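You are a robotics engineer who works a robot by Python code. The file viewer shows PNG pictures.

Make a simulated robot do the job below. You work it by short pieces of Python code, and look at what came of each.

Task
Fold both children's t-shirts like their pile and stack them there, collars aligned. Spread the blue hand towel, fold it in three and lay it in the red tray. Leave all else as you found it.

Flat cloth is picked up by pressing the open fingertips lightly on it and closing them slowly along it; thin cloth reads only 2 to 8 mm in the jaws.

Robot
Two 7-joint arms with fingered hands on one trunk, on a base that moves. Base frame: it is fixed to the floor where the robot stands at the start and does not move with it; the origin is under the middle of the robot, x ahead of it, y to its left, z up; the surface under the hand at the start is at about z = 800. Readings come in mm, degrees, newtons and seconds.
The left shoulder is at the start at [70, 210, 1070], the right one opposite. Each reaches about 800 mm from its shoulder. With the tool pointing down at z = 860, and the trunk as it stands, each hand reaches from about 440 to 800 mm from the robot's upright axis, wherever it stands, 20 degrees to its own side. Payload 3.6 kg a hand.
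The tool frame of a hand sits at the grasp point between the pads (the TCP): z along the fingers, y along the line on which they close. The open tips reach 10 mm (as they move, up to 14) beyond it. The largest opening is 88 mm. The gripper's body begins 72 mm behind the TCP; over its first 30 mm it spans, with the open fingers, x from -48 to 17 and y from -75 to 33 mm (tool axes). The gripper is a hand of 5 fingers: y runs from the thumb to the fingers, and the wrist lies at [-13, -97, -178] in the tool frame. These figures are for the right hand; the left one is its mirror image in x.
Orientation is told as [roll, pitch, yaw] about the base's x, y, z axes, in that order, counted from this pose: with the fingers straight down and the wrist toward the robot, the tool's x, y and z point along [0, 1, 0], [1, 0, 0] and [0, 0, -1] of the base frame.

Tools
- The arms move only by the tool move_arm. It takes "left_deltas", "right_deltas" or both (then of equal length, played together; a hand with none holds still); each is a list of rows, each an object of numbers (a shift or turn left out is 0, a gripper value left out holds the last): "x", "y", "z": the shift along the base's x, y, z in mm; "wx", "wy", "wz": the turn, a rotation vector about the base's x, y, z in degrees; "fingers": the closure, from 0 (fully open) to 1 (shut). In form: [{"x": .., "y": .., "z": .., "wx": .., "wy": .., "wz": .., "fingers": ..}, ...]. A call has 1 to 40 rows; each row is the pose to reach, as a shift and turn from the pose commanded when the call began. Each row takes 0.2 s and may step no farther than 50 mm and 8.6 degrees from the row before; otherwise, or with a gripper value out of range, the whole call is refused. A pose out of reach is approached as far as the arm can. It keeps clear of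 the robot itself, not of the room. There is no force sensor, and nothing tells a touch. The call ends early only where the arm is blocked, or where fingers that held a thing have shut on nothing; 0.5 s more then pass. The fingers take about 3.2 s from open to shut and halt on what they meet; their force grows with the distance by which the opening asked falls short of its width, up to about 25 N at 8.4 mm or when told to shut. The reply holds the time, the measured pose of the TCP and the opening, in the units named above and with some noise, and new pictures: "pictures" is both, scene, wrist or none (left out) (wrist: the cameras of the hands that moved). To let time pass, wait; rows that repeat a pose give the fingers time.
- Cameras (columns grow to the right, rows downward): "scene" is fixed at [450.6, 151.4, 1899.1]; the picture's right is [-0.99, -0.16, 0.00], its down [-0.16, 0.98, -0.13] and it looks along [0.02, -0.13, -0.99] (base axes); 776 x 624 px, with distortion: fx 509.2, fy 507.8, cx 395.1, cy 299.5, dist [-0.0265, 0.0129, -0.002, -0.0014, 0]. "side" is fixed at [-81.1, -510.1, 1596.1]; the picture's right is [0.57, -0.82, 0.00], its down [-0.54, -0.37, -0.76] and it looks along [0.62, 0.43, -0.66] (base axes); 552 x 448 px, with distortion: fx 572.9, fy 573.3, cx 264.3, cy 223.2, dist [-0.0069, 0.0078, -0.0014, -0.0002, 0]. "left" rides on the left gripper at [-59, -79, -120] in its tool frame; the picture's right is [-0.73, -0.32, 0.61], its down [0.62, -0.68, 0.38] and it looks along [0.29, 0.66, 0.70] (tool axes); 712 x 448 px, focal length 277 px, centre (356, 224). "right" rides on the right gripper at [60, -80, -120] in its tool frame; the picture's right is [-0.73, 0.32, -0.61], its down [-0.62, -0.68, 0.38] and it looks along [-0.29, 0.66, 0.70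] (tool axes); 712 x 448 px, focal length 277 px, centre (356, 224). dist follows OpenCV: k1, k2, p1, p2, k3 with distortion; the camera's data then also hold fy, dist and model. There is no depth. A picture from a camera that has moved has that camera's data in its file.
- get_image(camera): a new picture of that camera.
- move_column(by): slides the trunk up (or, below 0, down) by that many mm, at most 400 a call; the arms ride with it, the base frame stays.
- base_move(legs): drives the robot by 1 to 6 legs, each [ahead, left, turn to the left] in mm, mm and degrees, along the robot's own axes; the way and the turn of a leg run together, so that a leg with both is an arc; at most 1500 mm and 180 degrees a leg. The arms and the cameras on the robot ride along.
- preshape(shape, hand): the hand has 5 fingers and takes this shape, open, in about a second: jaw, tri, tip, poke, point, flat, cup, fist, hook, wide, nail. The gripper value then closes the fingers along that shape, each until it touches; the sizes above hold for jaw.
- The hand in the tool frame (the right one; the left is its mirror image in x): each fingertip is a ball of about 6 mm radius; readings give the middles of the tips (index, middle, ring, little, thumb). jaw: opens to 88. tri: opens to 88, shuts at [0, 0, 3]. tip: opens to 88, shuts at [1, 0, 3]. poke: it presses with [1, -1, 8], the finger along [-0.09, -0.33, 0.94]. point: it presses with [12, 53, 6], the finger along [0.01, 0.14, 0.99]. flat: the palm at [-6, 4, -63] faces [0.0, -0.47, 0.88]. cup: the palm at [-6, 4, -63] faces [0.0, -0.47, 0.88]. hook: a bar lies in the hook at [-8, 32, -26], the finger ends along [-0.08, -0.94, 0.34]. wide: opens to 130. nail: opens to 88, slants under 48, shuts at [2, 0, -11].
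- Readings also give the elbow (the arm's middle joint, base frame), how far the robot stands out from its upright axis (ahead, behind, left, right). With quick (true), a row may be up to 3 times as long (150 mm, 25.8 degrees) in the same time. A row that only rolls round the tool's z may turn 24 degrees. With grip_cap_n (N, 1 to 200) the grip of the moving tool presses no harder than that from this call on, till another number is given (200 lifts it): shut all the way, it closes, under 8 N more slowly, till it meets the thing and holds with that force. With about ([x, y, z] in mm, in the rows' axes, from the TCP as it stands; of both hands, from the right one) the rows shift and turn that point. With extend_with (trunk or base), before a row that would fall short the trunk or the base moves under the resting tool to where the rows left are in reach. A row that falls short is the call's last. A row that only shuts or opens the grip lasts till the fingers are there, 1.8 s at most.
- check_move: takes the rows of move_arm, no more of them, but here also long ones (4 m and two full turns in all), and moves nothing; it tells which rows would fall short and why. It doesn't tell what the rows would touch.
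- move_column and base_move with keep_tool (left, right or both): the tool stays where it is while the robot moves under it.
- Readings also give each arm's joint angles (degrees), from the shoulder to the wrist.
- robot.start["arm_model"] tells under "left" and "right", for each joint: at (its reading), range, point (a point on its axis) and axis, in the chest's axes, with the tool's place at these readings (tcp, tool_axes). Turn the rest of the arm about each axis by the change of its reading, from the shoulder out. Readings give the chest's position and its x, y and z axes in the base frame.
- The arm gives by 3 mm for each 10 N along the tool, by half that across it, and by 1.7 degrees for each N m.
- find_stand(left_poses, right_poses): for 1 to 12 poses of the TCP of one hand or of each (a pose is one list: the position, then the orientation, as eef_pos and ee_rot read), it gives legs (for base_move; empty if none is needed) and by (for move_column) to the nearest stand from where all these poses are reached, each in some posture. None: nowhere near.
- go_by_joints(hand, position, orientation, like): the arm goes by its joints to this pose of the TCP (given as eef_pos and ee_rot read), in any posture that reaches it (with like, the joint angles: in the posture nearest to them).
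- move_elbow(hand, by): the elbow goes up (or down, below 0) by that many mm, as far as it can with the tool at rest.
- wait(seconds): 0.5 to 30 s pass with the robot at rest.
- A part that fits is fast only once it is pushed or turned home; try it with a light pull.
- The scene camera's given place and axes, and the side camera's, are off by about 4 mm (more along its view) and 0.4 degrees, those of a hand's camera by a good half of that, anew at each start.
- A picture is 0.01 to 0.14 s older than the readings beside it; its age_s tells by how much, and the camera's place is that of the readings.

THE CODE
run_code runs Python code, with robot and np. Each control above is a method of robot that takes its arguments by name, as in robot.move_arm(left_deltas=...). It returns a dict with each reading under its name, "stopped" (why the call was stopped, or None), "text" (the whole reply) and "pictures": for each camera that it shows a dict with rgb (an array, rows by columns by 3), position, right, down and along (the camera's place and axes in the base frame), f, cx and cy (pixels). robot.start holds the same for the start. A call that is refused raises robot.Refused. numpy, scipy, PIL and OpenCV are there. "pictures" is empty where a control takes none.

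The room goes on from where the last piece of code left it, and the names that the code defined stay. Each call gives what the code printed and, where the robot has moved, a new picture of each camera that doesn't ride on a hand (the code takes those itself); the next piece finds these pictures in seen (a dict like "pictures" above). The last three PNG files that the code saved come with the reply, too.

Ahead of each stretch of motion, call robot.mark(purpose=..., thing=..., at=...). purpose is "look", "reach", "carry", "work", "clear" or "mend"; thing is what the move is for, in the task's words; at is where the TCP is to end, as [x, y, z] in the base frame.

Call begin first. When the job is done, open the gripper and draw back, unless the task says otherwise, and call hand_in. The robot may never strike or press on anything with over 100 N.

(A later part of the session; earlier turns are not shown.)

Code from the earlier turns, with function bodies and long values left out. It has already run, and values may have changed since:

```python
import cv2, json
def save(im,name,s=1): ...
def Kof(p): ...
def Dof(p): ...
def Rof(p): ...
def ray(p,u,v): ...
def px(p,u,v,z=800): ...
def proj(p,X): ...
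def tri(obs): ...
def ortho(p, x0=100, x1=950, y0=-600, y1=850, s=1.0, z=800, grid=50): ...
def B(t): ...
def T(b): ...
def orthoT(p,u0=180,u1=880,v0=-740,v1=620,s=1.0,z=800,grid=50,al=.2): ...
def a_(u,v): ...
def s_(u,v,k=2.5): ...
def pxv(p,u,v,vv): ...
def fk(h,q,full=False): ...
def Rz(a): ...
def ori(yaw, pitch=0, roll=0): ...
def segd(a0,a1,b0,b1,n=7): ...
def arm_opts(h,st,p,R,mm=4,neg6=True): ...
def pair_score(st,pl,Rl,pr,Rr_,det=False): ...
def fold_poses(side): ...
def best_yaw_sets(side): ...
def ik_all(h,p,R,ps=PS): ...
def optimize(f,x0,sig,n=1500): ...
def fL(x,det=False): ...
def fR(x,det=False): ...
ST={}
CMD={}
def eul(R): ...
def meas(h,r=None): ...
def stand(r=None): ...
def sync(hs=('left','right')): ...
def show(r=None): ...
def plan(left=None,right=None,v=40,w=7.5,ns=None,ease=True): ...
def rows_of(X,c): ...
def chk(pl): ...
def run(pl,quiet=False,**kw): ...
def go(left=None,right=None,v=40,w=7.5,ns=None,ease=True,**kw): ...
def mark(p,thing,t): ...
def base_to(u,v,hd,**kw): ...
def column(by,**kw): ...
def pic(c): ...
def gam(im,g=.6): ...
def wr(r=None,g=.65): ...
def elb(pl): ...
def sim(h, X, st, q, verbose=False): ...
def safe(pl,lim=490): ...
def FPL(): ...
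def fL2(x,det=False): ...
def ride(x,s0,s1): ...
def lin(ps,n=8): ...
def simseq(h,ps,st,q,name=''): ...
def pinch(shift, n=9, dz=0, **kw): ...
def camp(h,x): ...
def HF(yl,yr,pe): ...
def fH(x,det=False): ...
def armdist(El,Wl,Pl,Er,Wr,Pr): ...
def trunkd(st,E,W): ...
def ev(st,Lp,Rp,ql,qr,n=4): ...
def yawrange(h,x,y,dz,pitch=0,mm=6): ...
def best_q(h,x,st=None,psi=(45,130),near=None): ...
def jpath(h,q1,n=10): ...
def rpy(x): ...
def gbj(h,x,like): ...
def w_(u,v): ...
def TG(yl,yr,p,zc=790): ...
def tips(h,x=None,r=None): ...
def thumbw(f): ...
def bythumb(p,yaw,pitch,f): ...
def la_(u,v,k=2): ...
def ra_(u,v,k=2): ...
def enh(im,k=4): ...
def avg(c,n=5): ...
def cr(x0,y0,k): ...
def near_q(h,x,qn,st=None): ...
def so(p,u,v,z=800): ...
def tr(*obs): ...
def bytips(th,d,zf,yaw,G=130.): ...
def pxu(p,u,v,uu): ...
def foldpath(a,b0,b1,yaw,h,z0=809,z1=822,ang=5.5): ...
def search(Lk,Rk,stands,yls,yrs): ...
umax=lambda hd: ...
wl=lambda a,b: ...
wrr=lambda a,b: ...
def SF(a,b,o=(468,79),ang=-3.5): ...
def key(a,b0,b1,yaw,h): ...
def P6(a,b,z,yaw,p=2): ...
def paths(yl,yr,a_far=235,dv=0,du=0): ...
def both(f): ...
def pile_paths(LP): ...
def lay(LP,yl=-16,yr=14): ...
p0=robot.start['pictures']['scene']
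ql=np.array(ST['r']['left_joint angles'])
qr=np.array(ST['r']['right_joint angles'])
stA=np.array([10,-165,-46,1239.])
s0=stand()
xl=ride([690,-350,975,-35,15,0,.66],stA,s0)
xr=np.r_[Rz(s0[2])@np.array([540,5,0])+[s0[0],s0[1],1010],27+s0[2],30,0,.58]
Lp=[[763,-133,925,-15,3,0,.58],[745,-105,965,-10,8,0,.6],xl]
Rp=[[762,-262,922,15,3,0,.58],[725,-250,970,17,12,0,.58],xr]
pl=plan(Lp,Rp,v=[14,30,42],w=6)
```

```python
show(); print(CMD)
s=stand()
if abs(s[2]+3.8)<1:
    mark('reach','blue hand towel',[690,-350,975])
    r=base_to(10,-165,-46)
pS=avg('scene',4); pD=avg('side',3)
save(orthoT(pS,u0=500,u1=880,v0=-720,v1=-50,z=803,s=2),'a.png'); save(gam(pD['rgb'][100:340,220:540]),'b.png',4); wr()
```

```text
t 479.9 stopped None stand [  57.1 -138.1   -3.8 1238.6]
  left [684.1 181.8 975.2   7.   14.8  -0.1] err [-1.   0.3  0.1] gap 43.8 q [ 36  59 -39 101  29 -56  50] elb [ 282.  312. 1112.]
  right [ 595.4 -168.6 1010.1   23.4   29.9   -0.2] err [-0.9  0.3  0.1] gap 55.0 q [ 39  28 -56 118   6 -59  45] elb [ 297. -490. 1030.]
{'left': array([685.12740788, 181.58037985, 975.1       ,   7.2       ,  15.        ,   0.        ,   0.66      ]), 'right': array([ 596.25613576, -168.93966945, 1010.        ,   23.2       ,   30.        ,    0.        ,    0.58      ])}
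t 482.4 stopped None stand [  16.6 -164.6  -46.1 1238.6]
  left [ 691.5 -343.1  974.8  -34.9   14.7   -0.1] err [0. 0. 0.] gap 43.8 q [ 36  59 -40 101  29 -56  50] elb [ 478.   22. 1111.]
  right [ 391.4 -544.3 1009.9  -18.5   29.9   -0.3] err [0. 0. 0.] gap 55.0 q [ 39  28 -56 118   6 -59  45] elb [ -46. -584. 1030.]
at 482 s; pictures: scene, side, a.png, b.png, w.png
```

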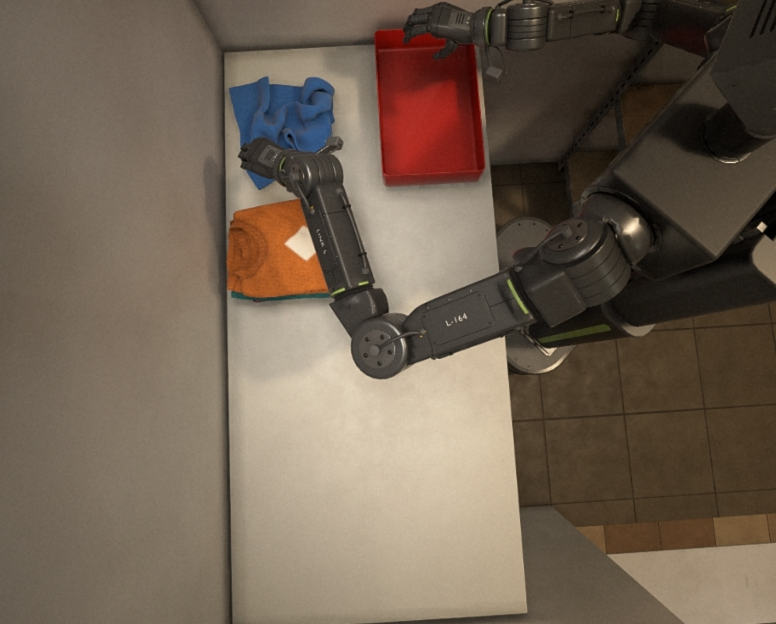

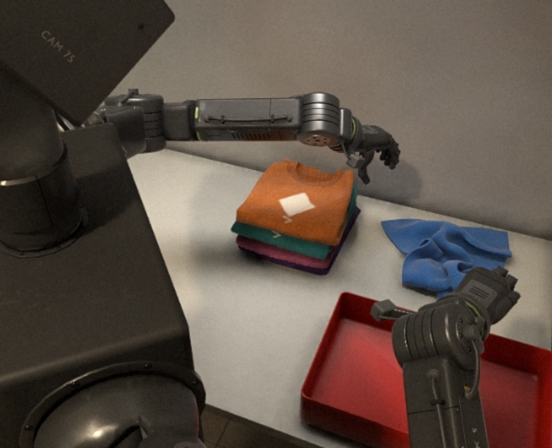

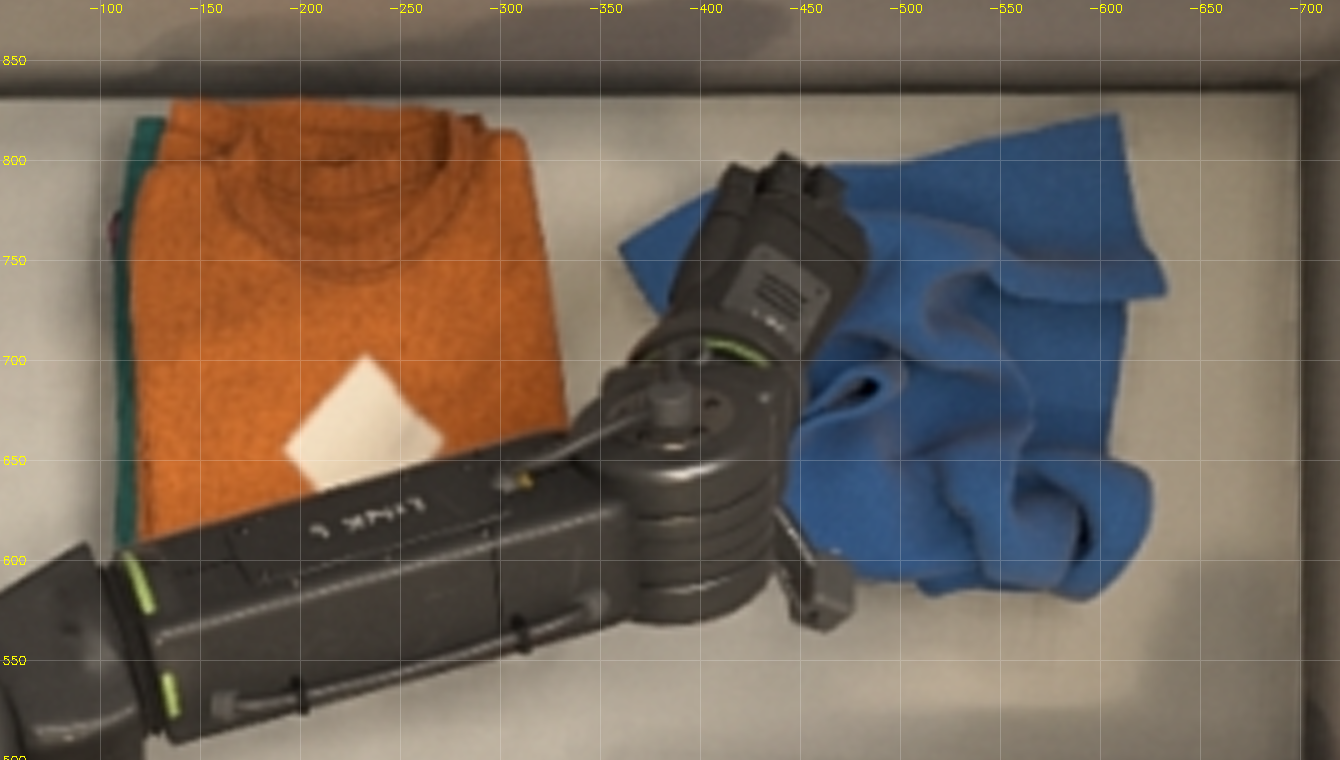

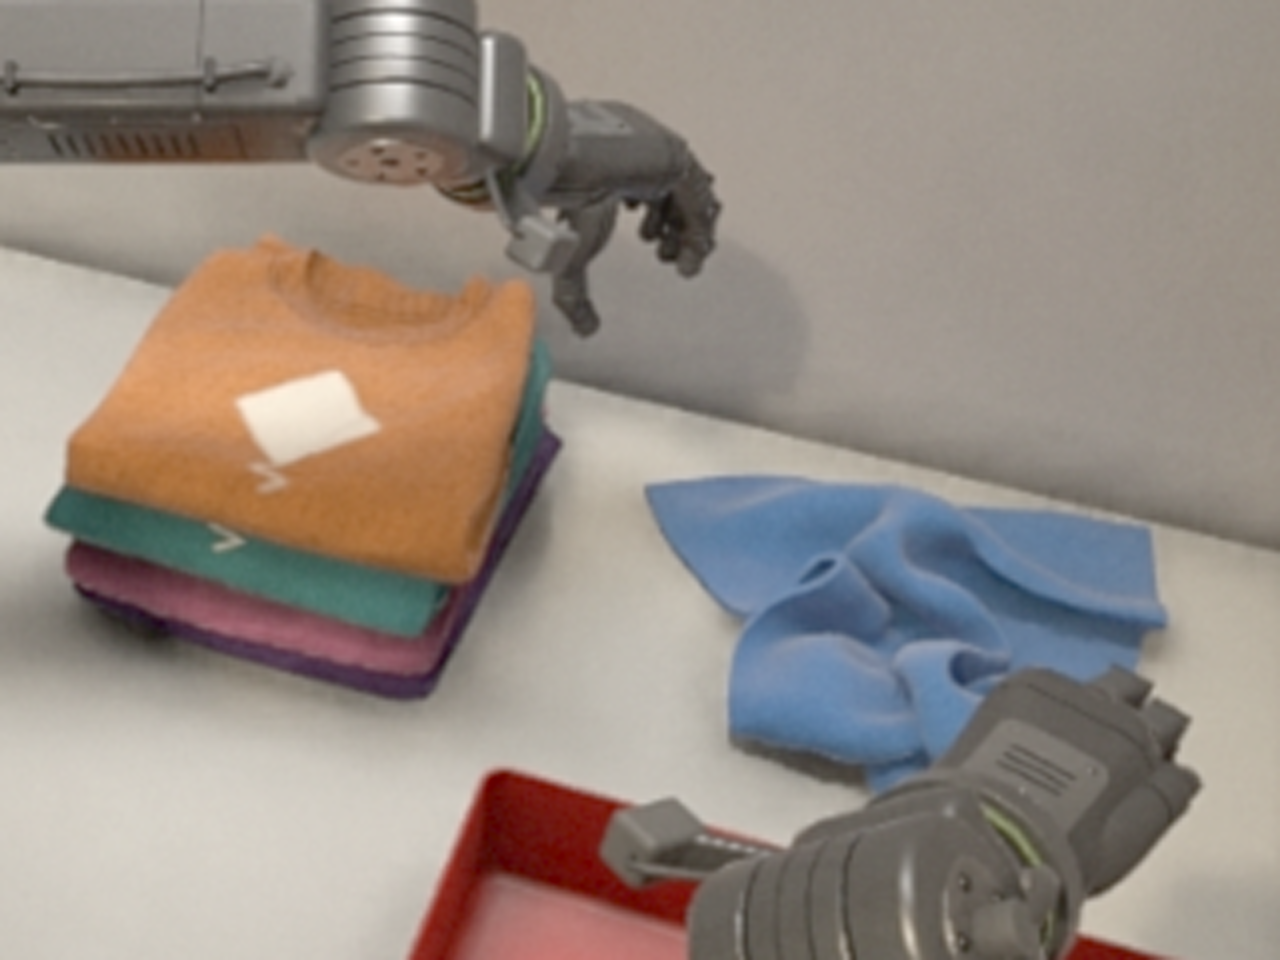

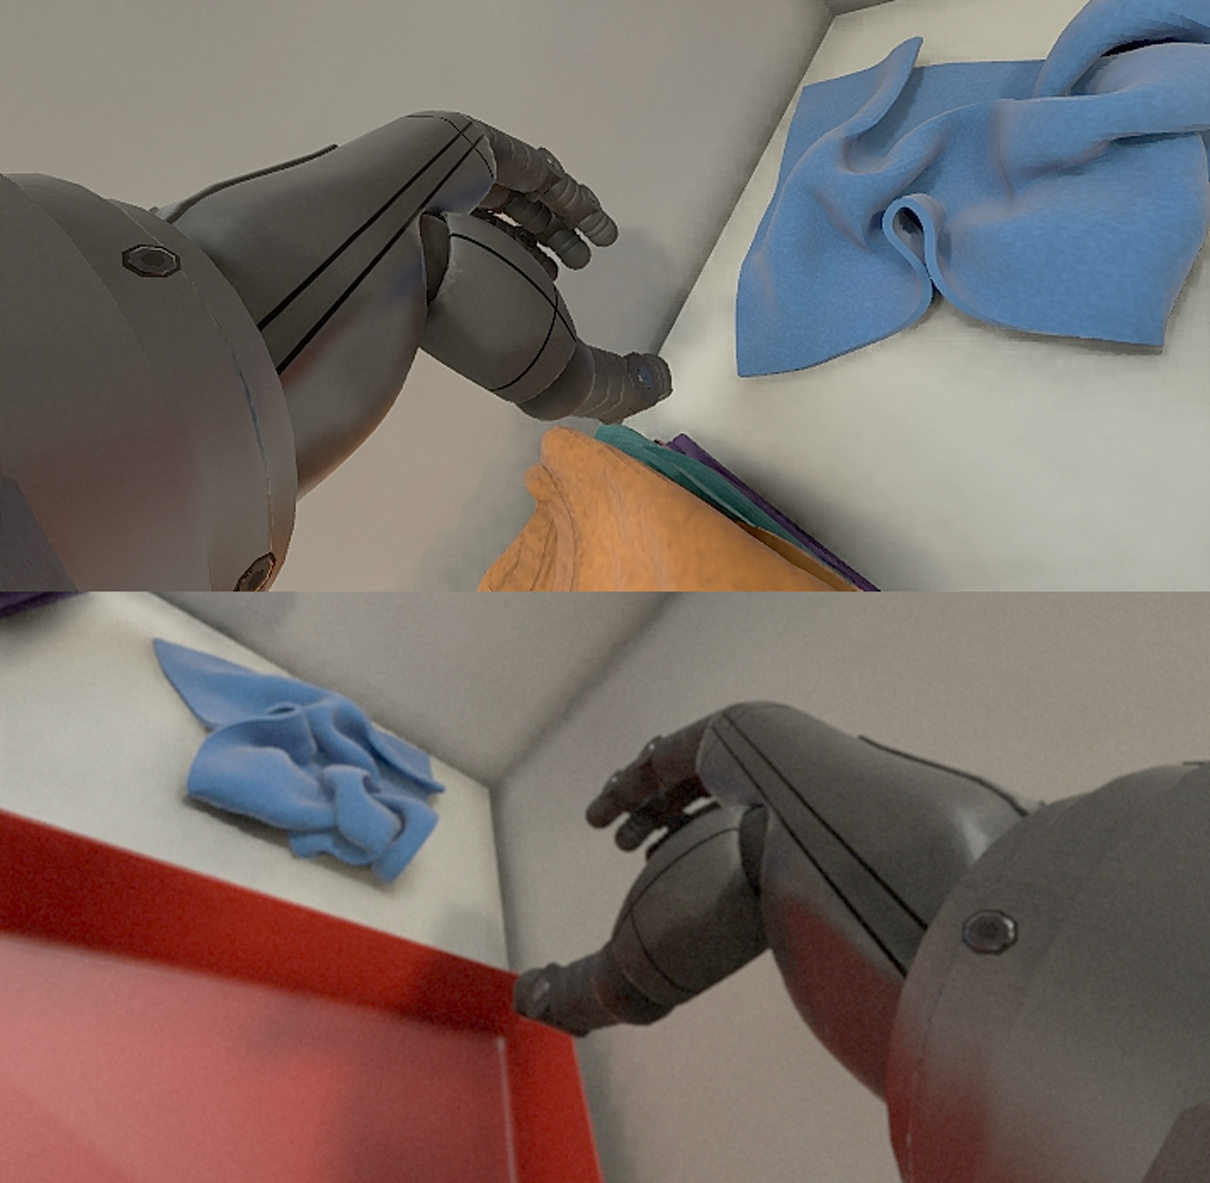

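```python
pL=avg('left',2);pR=avg('right',2)
Dd=lambda a,b:(pD,220+a/4,100+b/4)
print('A',tr((pL,*wl(738,375)),(pR,*wrr(155,639)),Dd(645,487),so(pS,756,-359,803)))
print('B',tr((pL,*wl(802,86)),Dd(1150,528),so(pS,823,-608,803)))
print('NL',tr((pL,*wl(1161,347)),(pR,*wrr(188,793)),Dd(730,738)))
for q in [(738,375),(737,300),(742,265),(760,225),(800,368),(860,345),(915,322)]: print(q,T(px(pL,*wl(*q),804)).round())
save(gam(pL['rgb'][90:340,400:712]),'a.png',4)
ql=np.array(ST['r']['left_joint angles']); qr=np.array(ST['r']['right_joint angles'])
LP=[(310,990,30),(295,905,28),(340,880,18),(385,845,8),(398,830,4),(420,840,4)]
for st in [(-20,-140,-30,1239),(-60,-120,-30,1239),(-100,-100,-35,1239),(-40,-150,-40,1239),(-80,-130,-42,1239),(-80,-130,-42,1300),(-20,-170,-45,1239),(-20,-170,-45,1300),(-60,-150,-45,1300)]:
  for yl,yr in [(-30,5),(-40,-5)]:
    e=ev(np.array(st,float),[[u,-455,z,yl,p,0] for u,z,p in LP],[[u,-595,z,yr,p,0] for u,z,p in LP],np.array([50,25,-50,110,20,-60,40]),qr); print(st,yl,yr,e if e is None else (round(e[0],1),e[1]))
```

```text
A (array([ 756.7, -356.8,  805.7]), [4.0, 2.9, 3.7, 1.8])
B (array([ 827.3, -608.4,  802.4]), [5.3, 2.5, 3.9])
NL (array([ 597.5, -437.3,  804.4]), [0.4, 3.9, 3.9])
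(738, 375) [ 762. -355.  804.]
(737, 300) [ 789. -402.  804.]
(742, 265) [ 800. -428.  804.]
(760, 225) [ 802. -463.  804.]
(800, 368) [ 727. -375.  804.]
(860, 345) [ 701. -400.  804.]
(915, 322) [ 680. -421.  804.]
(-20, -140, -30, 1239) -30 5 (np.float64(-24.5), {'ml': 2, 'mr': 28, 'wall': -14, 'arm': 123, 'trunk': -55, 'low': 54})
(-20, -140, -30, 1239) -40 -5 (np.float64(-24.0), {'ml': 2, 'mr': 22, 'wall': 1, 'arm': 117, 'trunk': -54, 'low': 47})
(-60, -120, -30, 1239) -30 5 (np.float64(-12.4), {'ml': 0, 'mr': 27, 'wall': -1, 'arm': 123, 'trunk': -30, 'low': 61})
(-60, -120, -30, 1239) -40 -5 (np.float64(0.3), {'ml': 0, 'mr': 30, 'wall': 11, 'arm': 117, 'trunk': 46, 'low': 77})
(-100, -100, -35, 1239) -30 5 None
(-100, -100, -35, 1239) -40 -5 (np.float64(0.6), {'ml': 0, 'mr': 1, 'wall': 39, 'arm': 107, 'trunk': 95, 'low': 102})
(-40, -150, -40, 1239) -30 5 (np.float64(-24.5), {'ml': 0, 'mr': 26, 'wall': -16, 'arm': 123, 'trunk': -55, 'low': 48})
(-40, -150, -40, 1239) -40 -5 (np.float64(-23.4), {'ml': 0, 'mr': 29, 'wall': 10, 'arm': 117, 'trunk': -52, 'low': 42})
(-80, -130, -42, 1239) -30 5 None
(-80, -130, -42, 1239) -40 -5 (np.float64(-5.7), {'ml': 2, 'mr': 9, 'wall': 28, 'arm': 115, 'trunk': -17, 'low': 45})
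(-80, -130, -42, 1300) -30 5 None
(-80, -130, -42, 1300) -40 -5 None
(-20, -170, -45, 1239) -30 5 (np.float64(-24.5), {'ml': 0, 'mr': 28, 'wall': -21, 'arm': 123, 'trunk': -55, 'low': 45})
(-20, -170, -45, 1239) -40 -5 (np.float64(-23.6), {'ml': 0, 'mr': 29, 'wall': -1, 'arm': 117, 'trunk': -53, 'low': 41})
(-20, -170, -45, 1300) -30 5 (np.float64(-24.5), {'ml': 3, 'mr': 1, 'wall': -18, 'arm': 123, 'trunk': -55, 'low': 102})
(-20, -170, -45, 1300) -40 -5 (np.float64(-15.3), {'ml': 1, 'mr': 22, 'wall': 12, 'arm': 117, 'trunk': -36, 'low': 102})
(-60, -150, -45, 1300) -30 5 None
(-60, -150, -45, 1300) -40 -5 None
at 482 s; pictures: a.png
```

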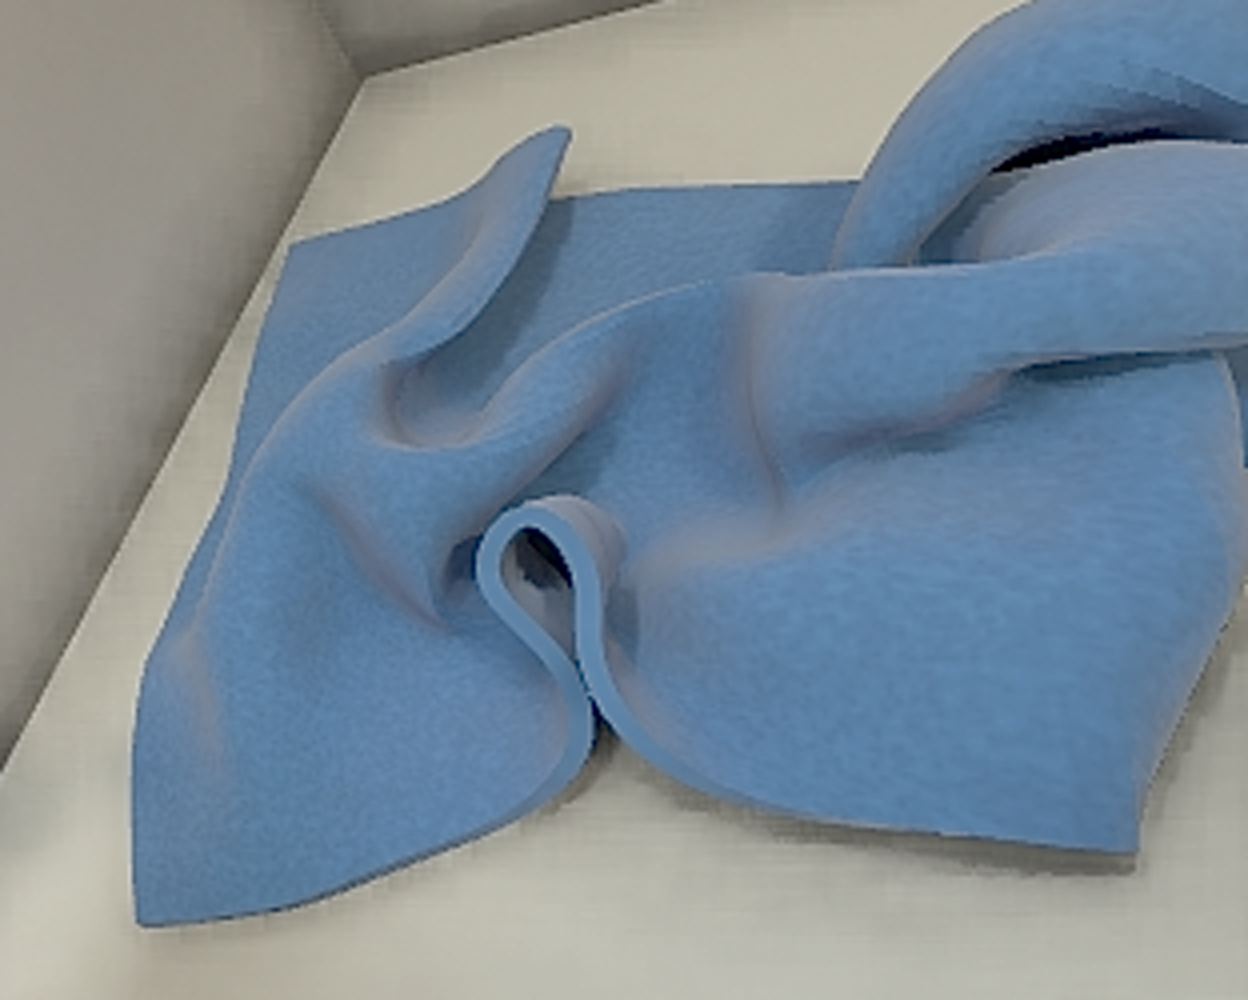

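```python
pR=avg('right',8); pD=avg('side',10)
save(gam(pR['rgb'][115:285,75:275]),'a.png',6)
save(gam(pD['rgb'][205:310,370:525]),'b.png',8)
save(gam(orthoT(p0,u0=560,u1=850,v0=-660,v1=-330,z=805,s=3.5,al=.1)),'c.png')
```

```text
at 482 s; pictures: a.png, b.png, c.png
```

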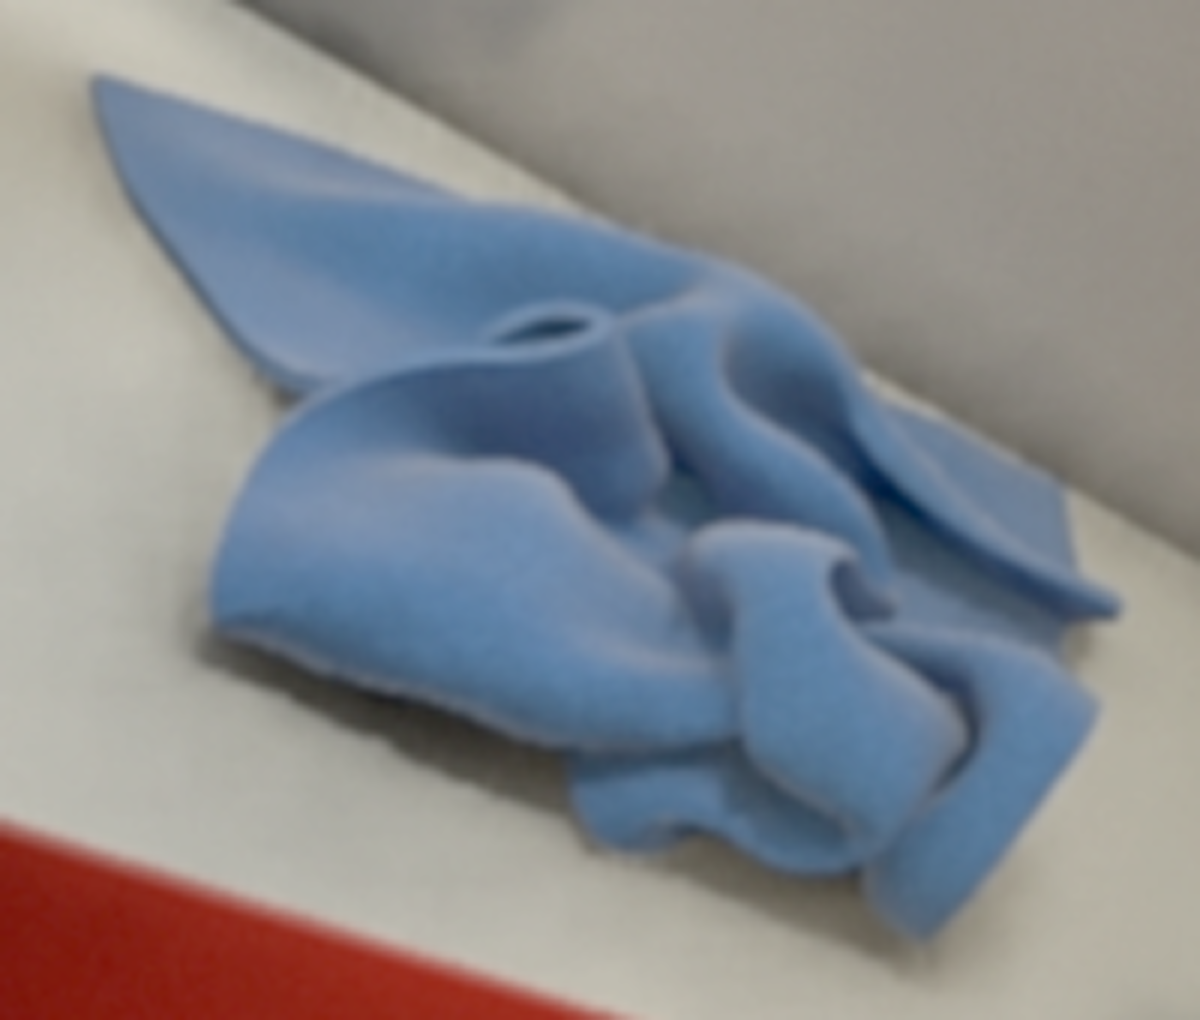

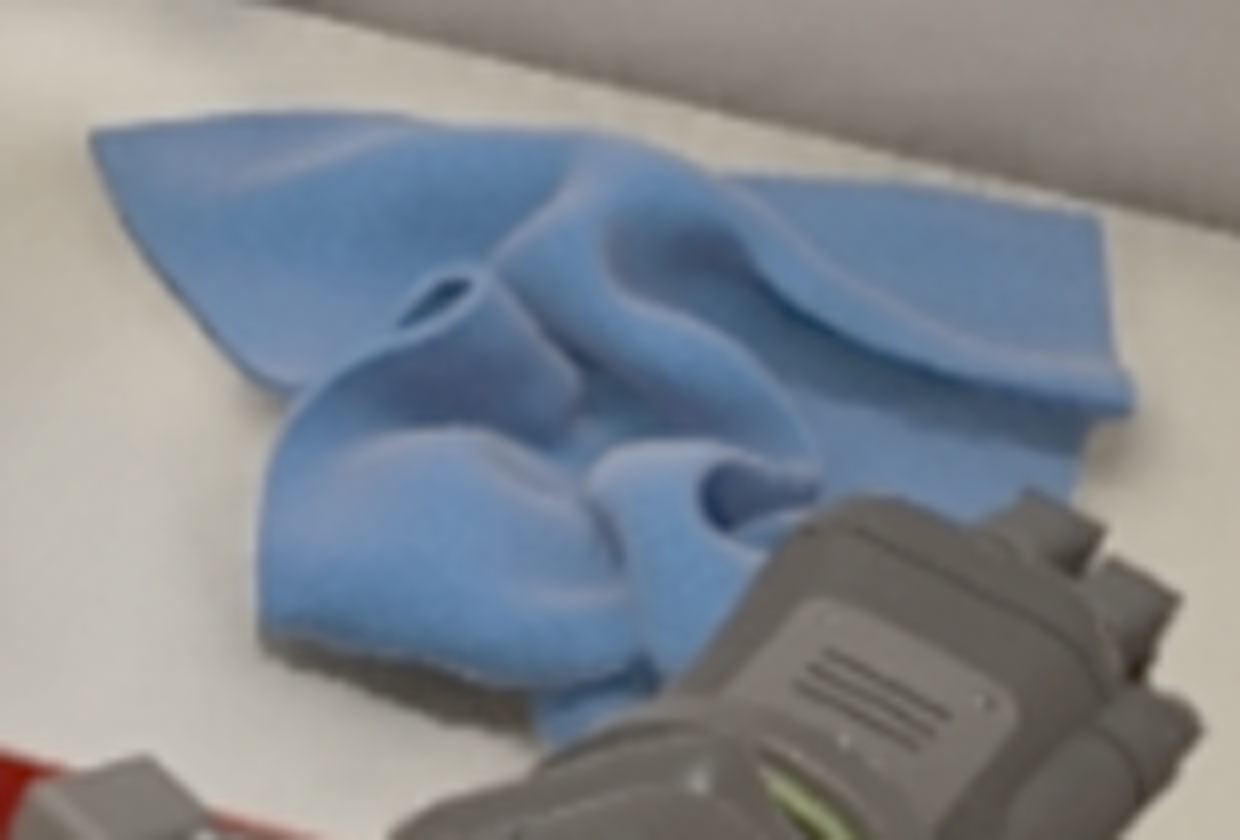

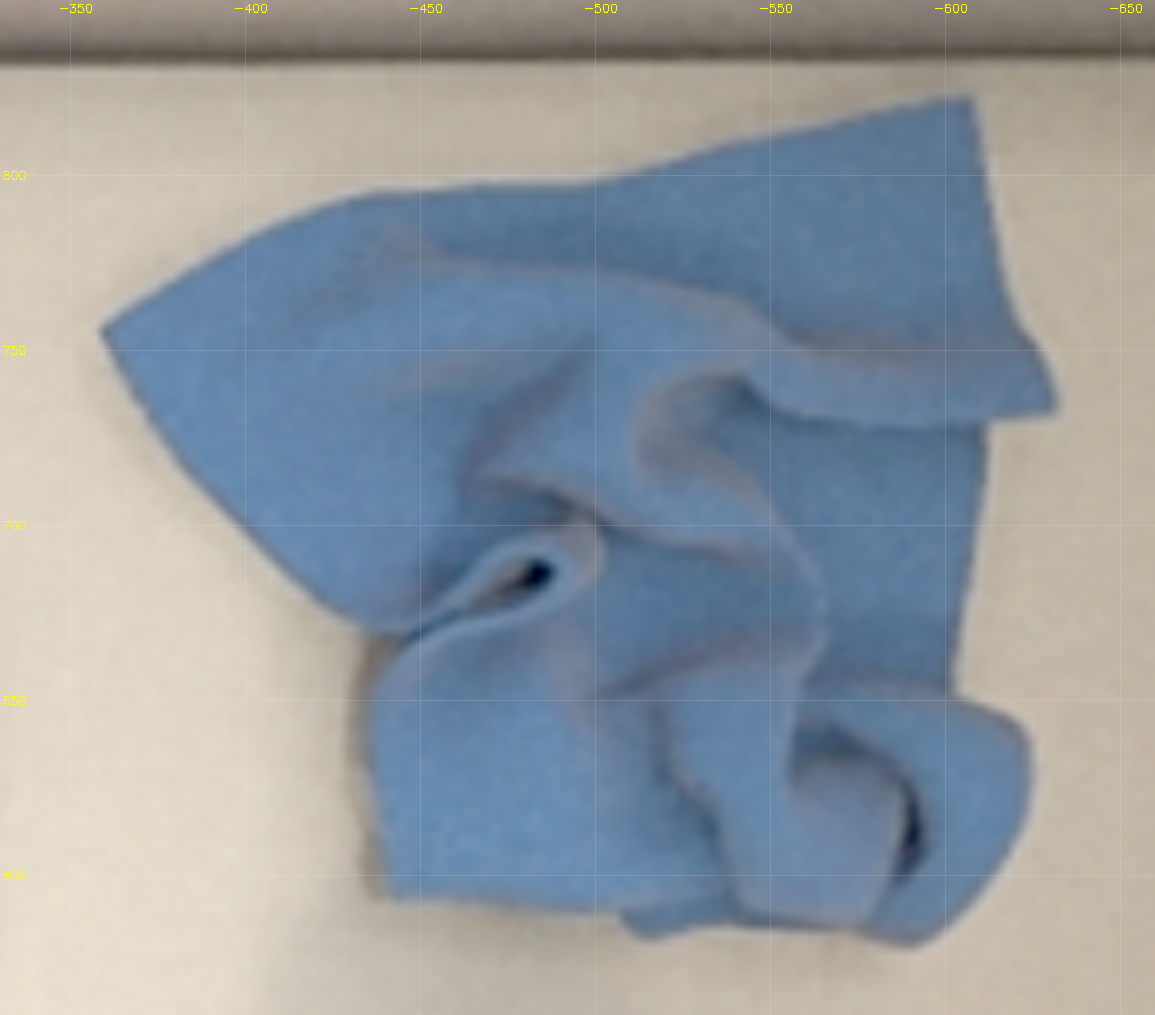

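```python
res=[]
for hd in (-46,-42,-38,-34):
  for v0 in (-165,-180):
    for z in (1239,1190,1150):
      st=np.array([(16.6 if hd==-46 else 58+hd),v0,hd,z],float)
      for yl,yr in [(-50,-10),(-50,5)]:
        e=ev(st,[[745,-385,850,yl,2,0],[748,-385,808,yl,2,0]],[[612,-462,850,yr,2,0],[612,-462,808,yr,2,0]],ql,qr,n=2)
        if e: res.append((round(e[0],1),tuple(st),yl,yr,e[1],e[2].round(),e[3].round()))
for x in sorted(res,key=lambda x:-x[0])[:14]: print(x[0],np.array(x[1]),*x[2:])
print([ (x[0],np.array(x[1]),x[3]) for x in res if x[1][2]==-46 or x[1][3]==1239])
```

```text
15.5 [  24. -180.  -34. 1150.] -50 5 {'ml': 18, 'mr': 15, 'wall': 135, 'arm': 138, 'trunk': 153, 'low': 118} [ 58.  20. -43.  41.  51. -49. -10.] [ 59.  -7. -53.  41.  40. -50.  -1.]
14.8 [  24. -180.  -34. 1150.] -50 -10 {'ml': 18, 'mr': 14, 'wall': 143, 'arm': 128, 'trunk': 148, 'low': 111} [ 58.  20. -43.  41.  51. -49. -10.] [ 57.  -8. -55.  45.  26. -54.  23.]
14.7 [  24. -165.  -34. 1150.] -50 -10 {'ml': 14, 'mr': 15, 'wall': 152, 'arm': 128, 'trunk': 150, 'low': 113} [ 61.  18. -44.  36.  52. -47. -11.] [ 58.  -7. -54.  44.  27. -53.  21.]
14.7 [  24. -165.  -34. 1150.] -50 5 {'ml': 14, 'mr': 16, 'wall': 146, 'arm': 138, 'trunk': 156, 'low': 122} [ 61.  18. -44.  36.  52. -47. -11.] [ 59.  -7. -52.  39.  42. -50.  -4.]
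11.0 [  24. -180.  -34. 1190.] -50 -10 {'ml': 10, 'mr': 11, 'wall': 153, 'arm': 128, 'trunk': 142, 'low': 149} [ 59.  16. -44.  29.  56. -42. -17.] [ 56. -11. -56.  35.  26. -46.  21.]
11.0 [  24. -180.  -34. 1190.] -50 5 {'ml': 10, 'mr': 11, 'wall': 146, 'arm': 138, 'trunk': 148, 'low': 157} [ 59.  16. -44.  29.  56. -42. -17.] [ 58. -11. -54.  30.  44. -42.  -7.]
5.7 [  20. -165.  -38. 1150.] -50 -10 {'ml': 19, 'mr': 5, 'wall': 175, 'arm': 128, 'trunk': 148, 'low': 127} [ 58.  26. -46.  43.  54. -48.  -6.] [ 62. -17. -55.  28.  31. -46.  15.]
5.4 [  20. -180.  -38. 1150.] -50 -10 {'ml': 21, 'mr': 5, 'wall': 164, 'arm': 128, 'trunk': 145, 'low': 121} [ 56.  28. -45.  48.  54. -49.  -5.] [ 61. -18. -55.  30.  29. -47.  18.]
3.9 [  24. -165.  -34. 1190.] -50 -10 {'ml': 3, 'mr': 12, 'wall': 163, 'arm': 127, 'trunk': 145, 'low': 152} [ 63.  10. -39.  17.  55. -39. -24.] [ 57. -11. -55.  34.  28. -45.  19.]
3.9 [  24. -165.  -34. 1190.] -50 5 {'ml': 3, 'mr': 9, 'wall': 164, 'arm': 138, 'trunk': 149, 'low': 157} [ 63.  10. -39.  17.  55. -39. -24.] [ 59. -12. -47.  26.  42. -42. -12.]
3.5 [  20. -180.  -38. 1150.] -50 5 {'ml': 21, 'mr': 3, 'wall': 164, 'arm': 138, 'trunk': 148, 'low': 121} [ 56.  28. -45.  48.  54. -49.  -5.] [ 64. -19. -48.  21.  42. -44. -12.]
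[]
at 482 s; pictures: none, as the robot has not moved
```

```python
mark('reach','blue hand towel',[745,-385,925])
r=base_to(22,-176,-34,keep_tool='left')
pl=plan([[742,-386,930,-50,3,0,.72]],[[610,-462,930,-5,3,0,.72]],v=38,w=6)
if safe(pl):
    r=run(pl)
    column(-72)
    pS=avg('scene',3); pD=avg('side',3); wr()
```

```text
t 484.7 stopped None stand [  19.2 -178.1  -33.6 1238.6]
  left [ 691.2 -343.3  975.2  -34.9   14.6   -0.2] err [0. 0. 0.] gap 43.8 q [ 46  41 -46  92  27 -59  40] elb [ 455.    9. 1082.]
  right [ 467.9 -468.4 1010.    -6.4   29.9   -0.2] err [0. 0. 0.] gap 55.0 q [ 39  28 -56 118   6 -59  45] elb [  49. -598. 1030.]
left margin 22.0 elbow v -95.0 -0.0 z 1088.0 wrist u/v 684.0 -297.0 -256.0 q [ 63.  25. -55.  47.  59. -49.  -2.]
right margin 19.0 elbow v -587.0 -501.0 z 1027.0 wrist u/v 503.0 -465.0 -461.0 q [ 61.  -4. -58.  51.  34. -56.  19.]
check: 6 rows; every row is in reach
t 486.4 stopped None stand [  19.1 -178.1  -33.6 1239. ]
  left [ 741.8 -385.9  930.3  -50.     2.9   -0.1] err [-0.2  0.1  0.3] gap 37.4 q [ 60  26 -50  52  54 -52  -1] elb [ 472.  -89. 1114.]
  right [ 610.  -461.9  929.9   -5.     3.     0. ] err [ 0.   0.1 -0.1] gap 36.3 q [ 62  -2 -63  53  36 -55  23] elb [ 210. -512. 1107.]
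t 488.0 stopped None stand [  19.2 -178.1  -33.6 1166.4]
  left [ 741.9 -385.8  858.8  -49.9    3.    -0. ] err [0. 0. 0.] gap 37.0 q [ 61  26 -51  51  54 -51  -1] elb [ 472.  -89. 1043.]
  right [ 609.9 -462.   858.4   -5.     3.2    0. ] err [0. 0. 0.] gap 36.5 q [ 62  -2 -63  54  36 -55  23] elb [ 210. -512. 1035.]
at 488 s; pictures: scene, side, w.png
```

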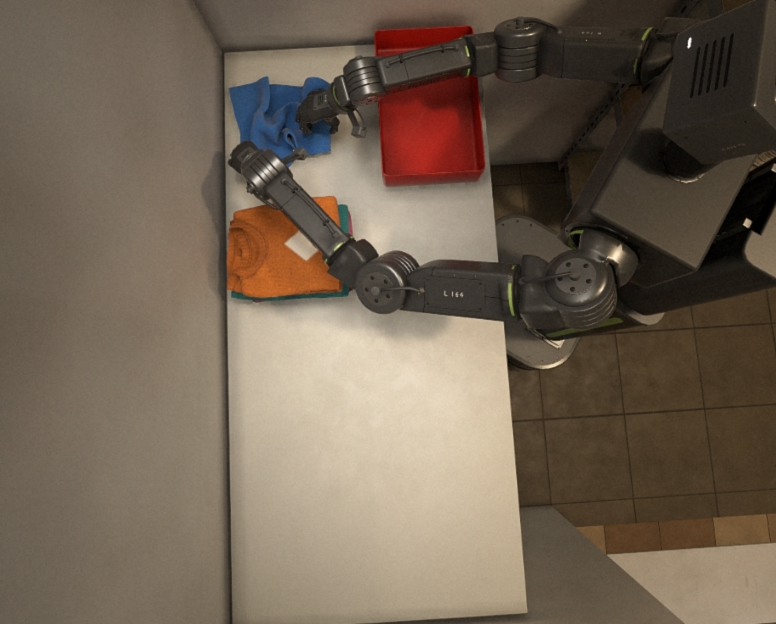

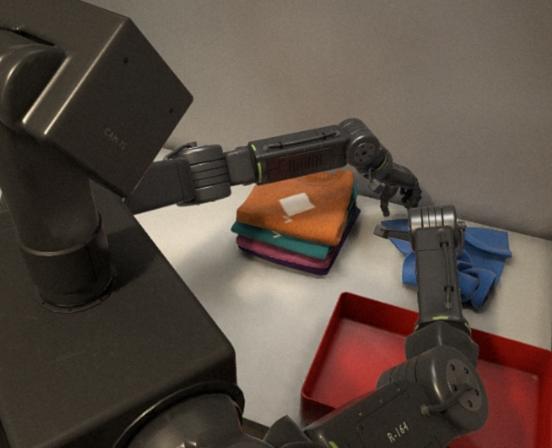

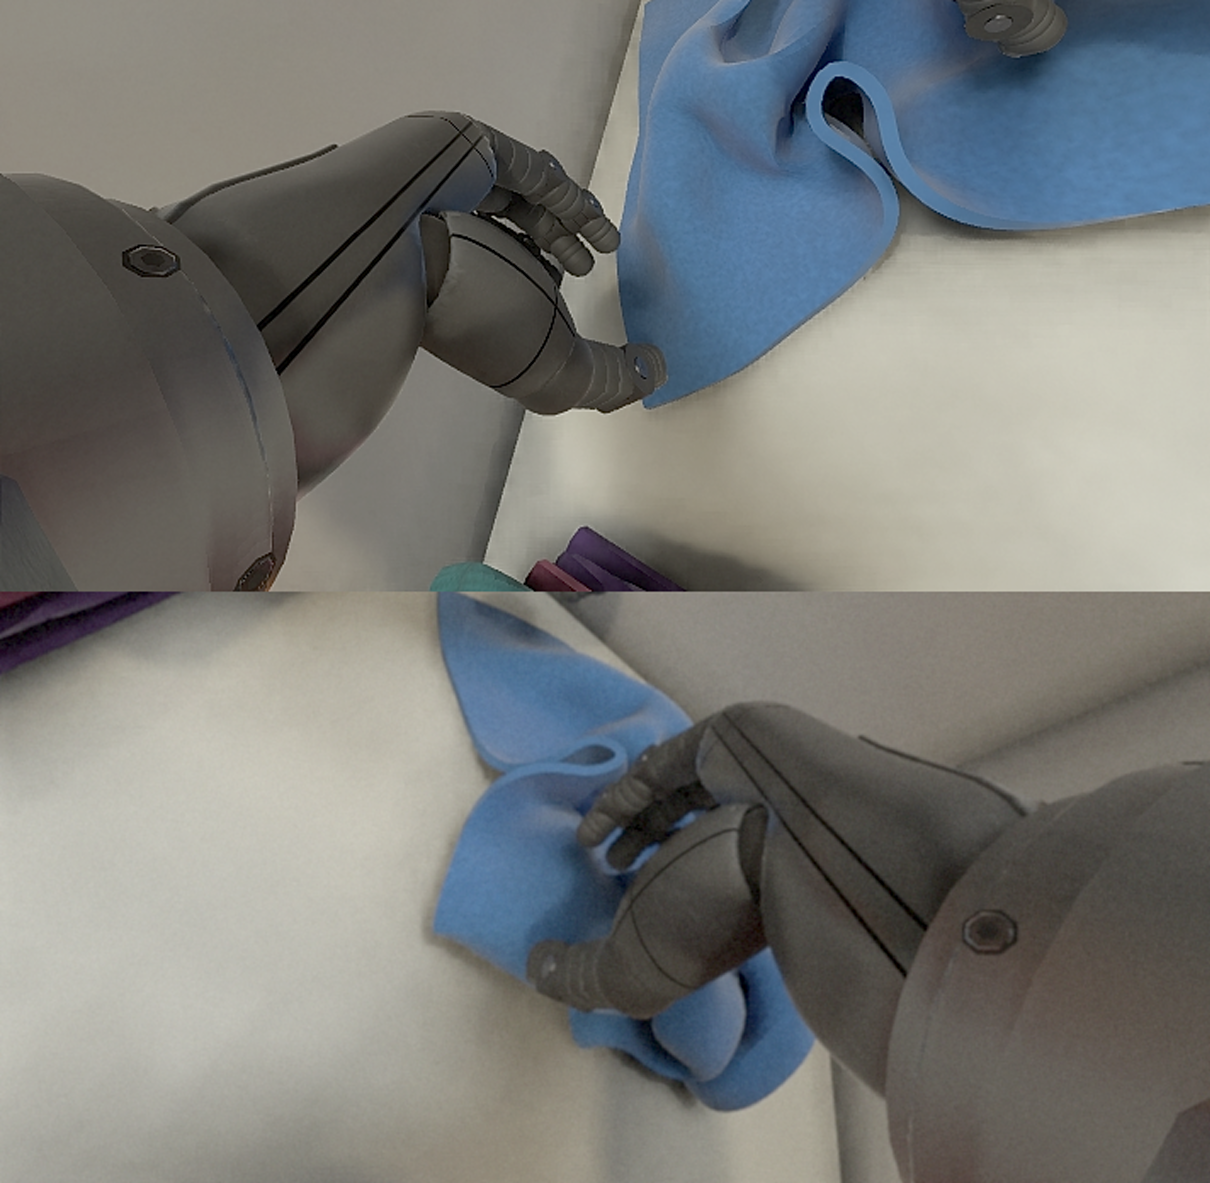

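```python
pL0,pR0=pL,pR
pL=avg('left',2);pR=avg('right',4)
print('A',tr((pL,*wl(646,407)),(pL0,*wl(738,375)),(pR0,*wrr(155,639))),T(px(pL,*wl(646,407),803)))
print('C',tr((pR,*wrr(434,932)),(pL0,*wl(1161,347)),(pR0,*wrr(190,793))),T(px(pR,*wrr(434,932),806)))
print('edge near C',tr((pL,*wl(1040,228)),(pR,*wrr(462,828))))
def overlay(p,pts,box,k,col=(255,0,0)):
    x0,y0,x1,y1=box; im=cv2.resize(gam(p['rgb'][y0:y1,x0:x1]),None,fx=k,fy=k,interpolation=cv2.INTER_CUBIC)
    for t in pts:
        a=proj(p,B(t))[0]; cv2.circle(im,(int((a[0]-x0+.5)*k),int((a[1]-y0+.5)*k)),6,col,2)
    return im
XL=[746,-389,808.5,-48,2,0]; XR=[620,-455,808.5,-3,2,0]
tl=tips('left',XL); tr_=tips('right',XR); print(tl,tr_)
pts=[[*t[:2],804] for t in np.vstack([tl[[0,1,2,4]],tr_[[0,1,2,4]]])]
save(overlay(pL,pts,(330,90,712,370),3),'a.png'); save(overlay(pR,pts,(200,80,480,380),3),'b.png'); save(overlay(pL0,pts,(400,90,712,340),4),'c.png')
```

```text
A (array([ 761.9, -355. ,  802.1]), [1.7, 1.3, 2.0]) [ 760.68176488 -356.58179005  803.        ]
C (array([ 595.6, -434.9,  808.4]), [2.6, 2.0, 0.7]) [ 593.97702966 -434.16492381  806.        ]
edge near C (array([ 637.5, -427.2,  807.2]), [3.0, 3.0])
[[ 758.3 -410.   806.1]
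 [ 768.8 -401.3  806.5]
 [ 779.7 -392.4  810.4]
 [ 790.4 -384.3  819.6]
 [ 729.2 -371.   806.3]] [[ 644.3 -451.4  805. ]
 [ 643.3 -465.1  805.9]
 [ 643.8 -479.9  809.4]
 [ 643.1 -491.9  819. ]
 [ 594.8 -453.2  806.1]]
at 488 s; pictures: a.png, b.png, c.png
```

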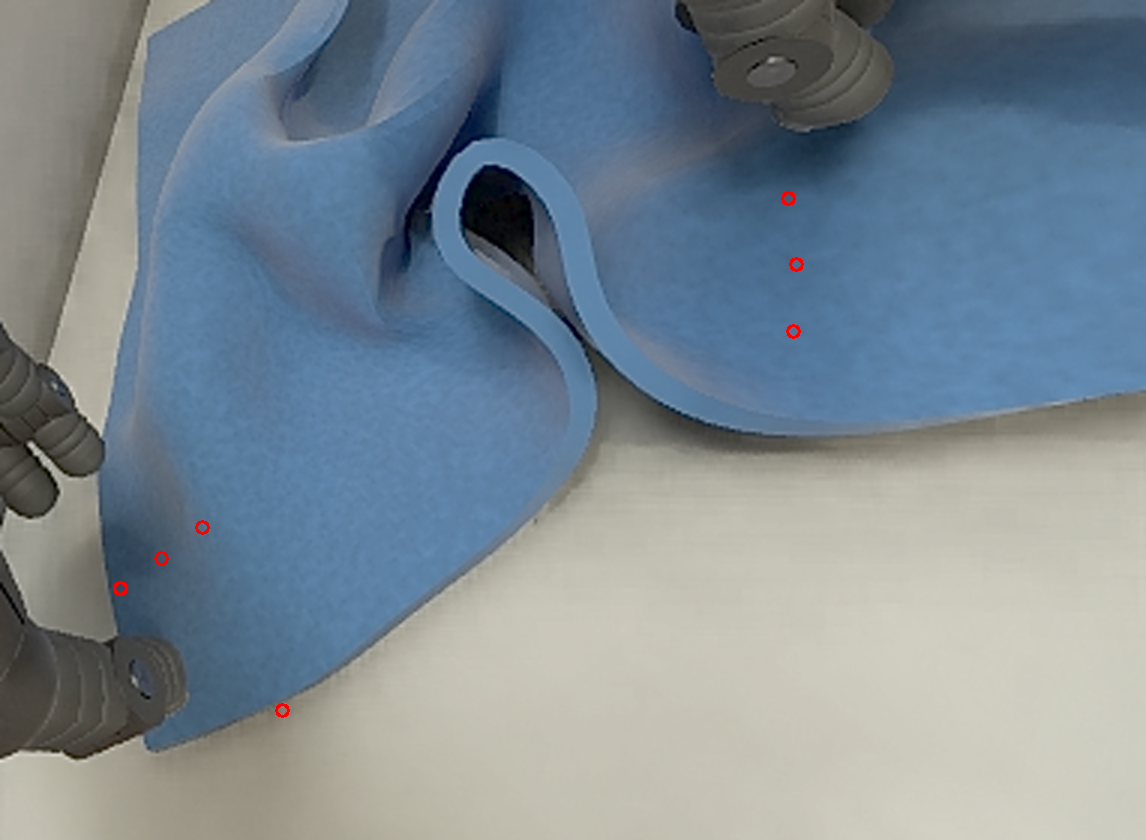

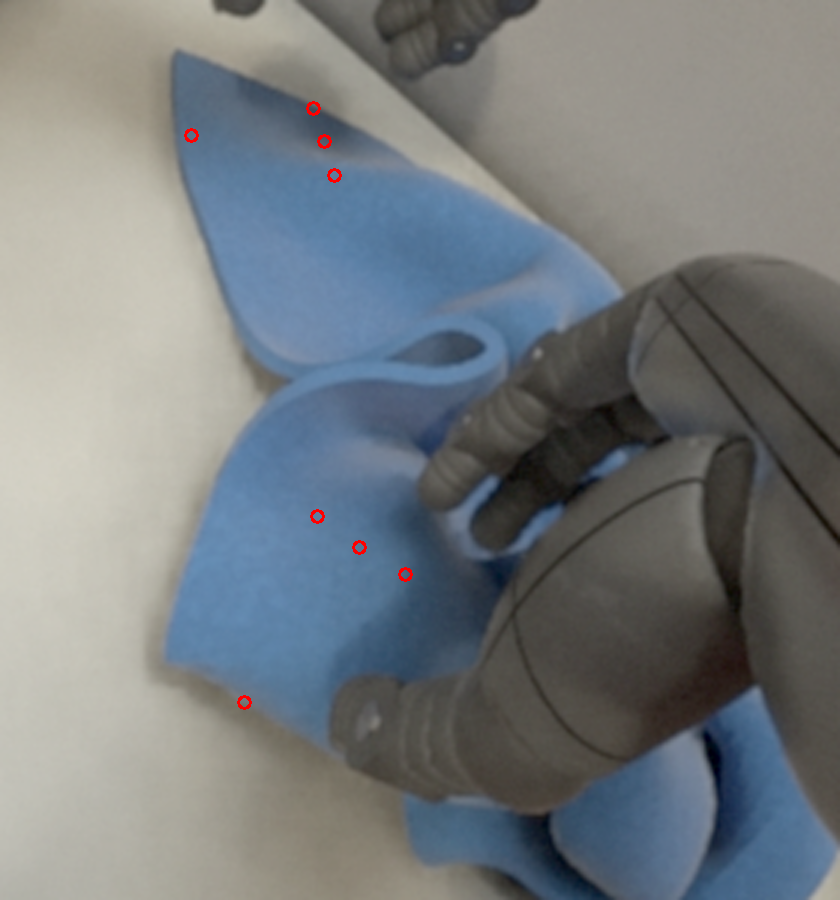

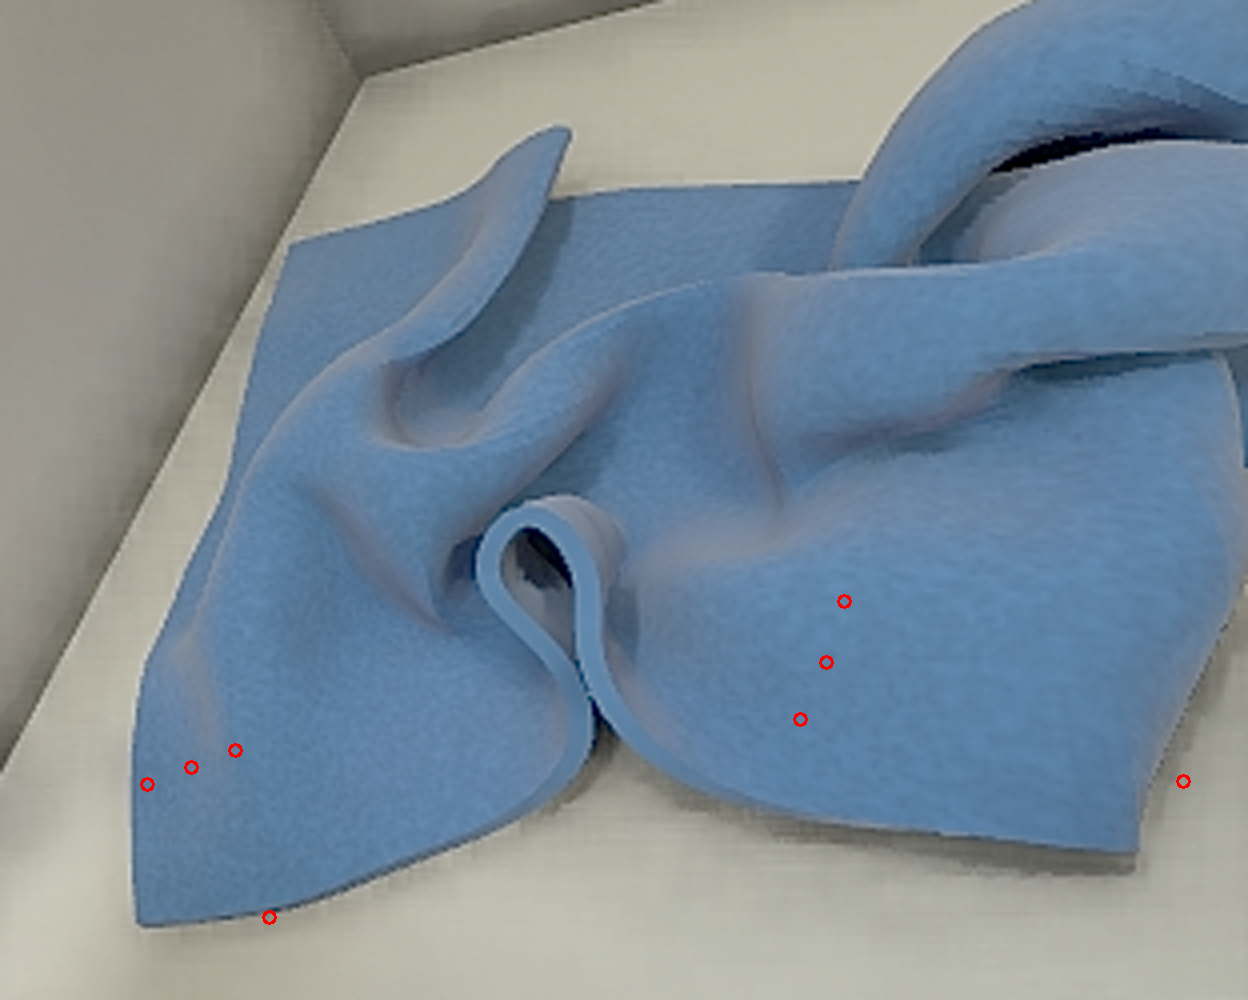

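```python
XL=[751,-393,809.3,-48,2,0,.74]; XR=[625.5,-455,809.3,-3,2.8,0,.74]
pl=plan([[750,-392,826,-48,2,0,.74],XL],[[624,-456,826,-3,2.8,0,.74],XR],v=[16,7],w=6)
if safe(pl):
    mark('reach','blue hand towel',XL)
    r=run(pl,pictures='wrist'); print(tips('left'),tips('right'))
    wr(r); import shutil; shutil.copy('w.png','a.png')
    r=pinch(dict(left=12,right=12),n=8,grip_cap_n=15); wr()
```

```text
left margin 9.0 elbow v -146.0 -106.0 z 1044.0 wrist u/v 691.0 -308.0 -300.0 q [ 64.  15. -51.  26.  60. -42. -13.]
right margin 10.0 elbow v -501.0 -462.0 z 1040.0 wrist u/v 520.0 -465.0 -462.0 q [ 63. -12. -65.  28.  44. -41.  11.]
check: 6 rows; every row is in reach
t 489.8 stopped None stand [  19.1 -178.1  -33.6 1166.8]
  left [ 749.6 -393.5  812.4  -48.3    2.2   -0. ] err [-1.4 -0.5  3.1] gap 35.2 q [ 62  17 -50  32  57 -43 -10] elb [ 461. -135. 1044.]
  right [ 627.1 -455.6  817.3   -3.3    3.4   -0.3] err [ 1.6 -0.6  8. ] gap 34.5 q [ 66 -10 -74  32  49 -41  17] elb [ 234. -475. 1053.]
[[ 761.5 -413.3  810. ]
 [ 771.4 -405.2  810.8]
 [ 782.8 -396.1  813.4]
 [ 793.5 -389.1  823.4]
 [ 735.6 -375.8  809.3]] [[ 649.  -451.5  815.8]
 [ 646.6 -466.1  817.2]
 [ 649.1 -480.7  819.1]
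 [ 649.7 -492.5  828.6]
 [ 603.7 -453.7  813.6]]
t 492.2 stopped None stand [  19.1 -178.1  -33.6 1167.1]
  left [ 757.9 -401.8  811.6  -48.2    2.5    0.1] err [-1.1  0.1  2.3] gap 9.7 q [ 68   9 -46  12  62 -39 -24] elb [ 452. -181. 1073.]
  right [ 637.  -455.8  816.6   -3.3    3.2   -0.4] err [-0.5 -0.1  7.3] gap 14.7 q [ 69 -19 -76  15  60 -36   6] elb [ 250. -434. 1072.]
left [[-3.8, 10.2, 3.1], [8.9, 9.8, 2.8], [23.1, 6.3, -0.3], [36.2, 8.0, -9.9], [-1.0, -3.4, 0.0]]
right [[4.9, 11.2, 2.6], [-9.1, 10.5, 0.1], [-22.9, 9.9, 1.2], [-36.5, 9.7, -10.2], [2.0, -6.9, 0.5]]
at 492 s; pictures: scene, side, a.png, w.png
```

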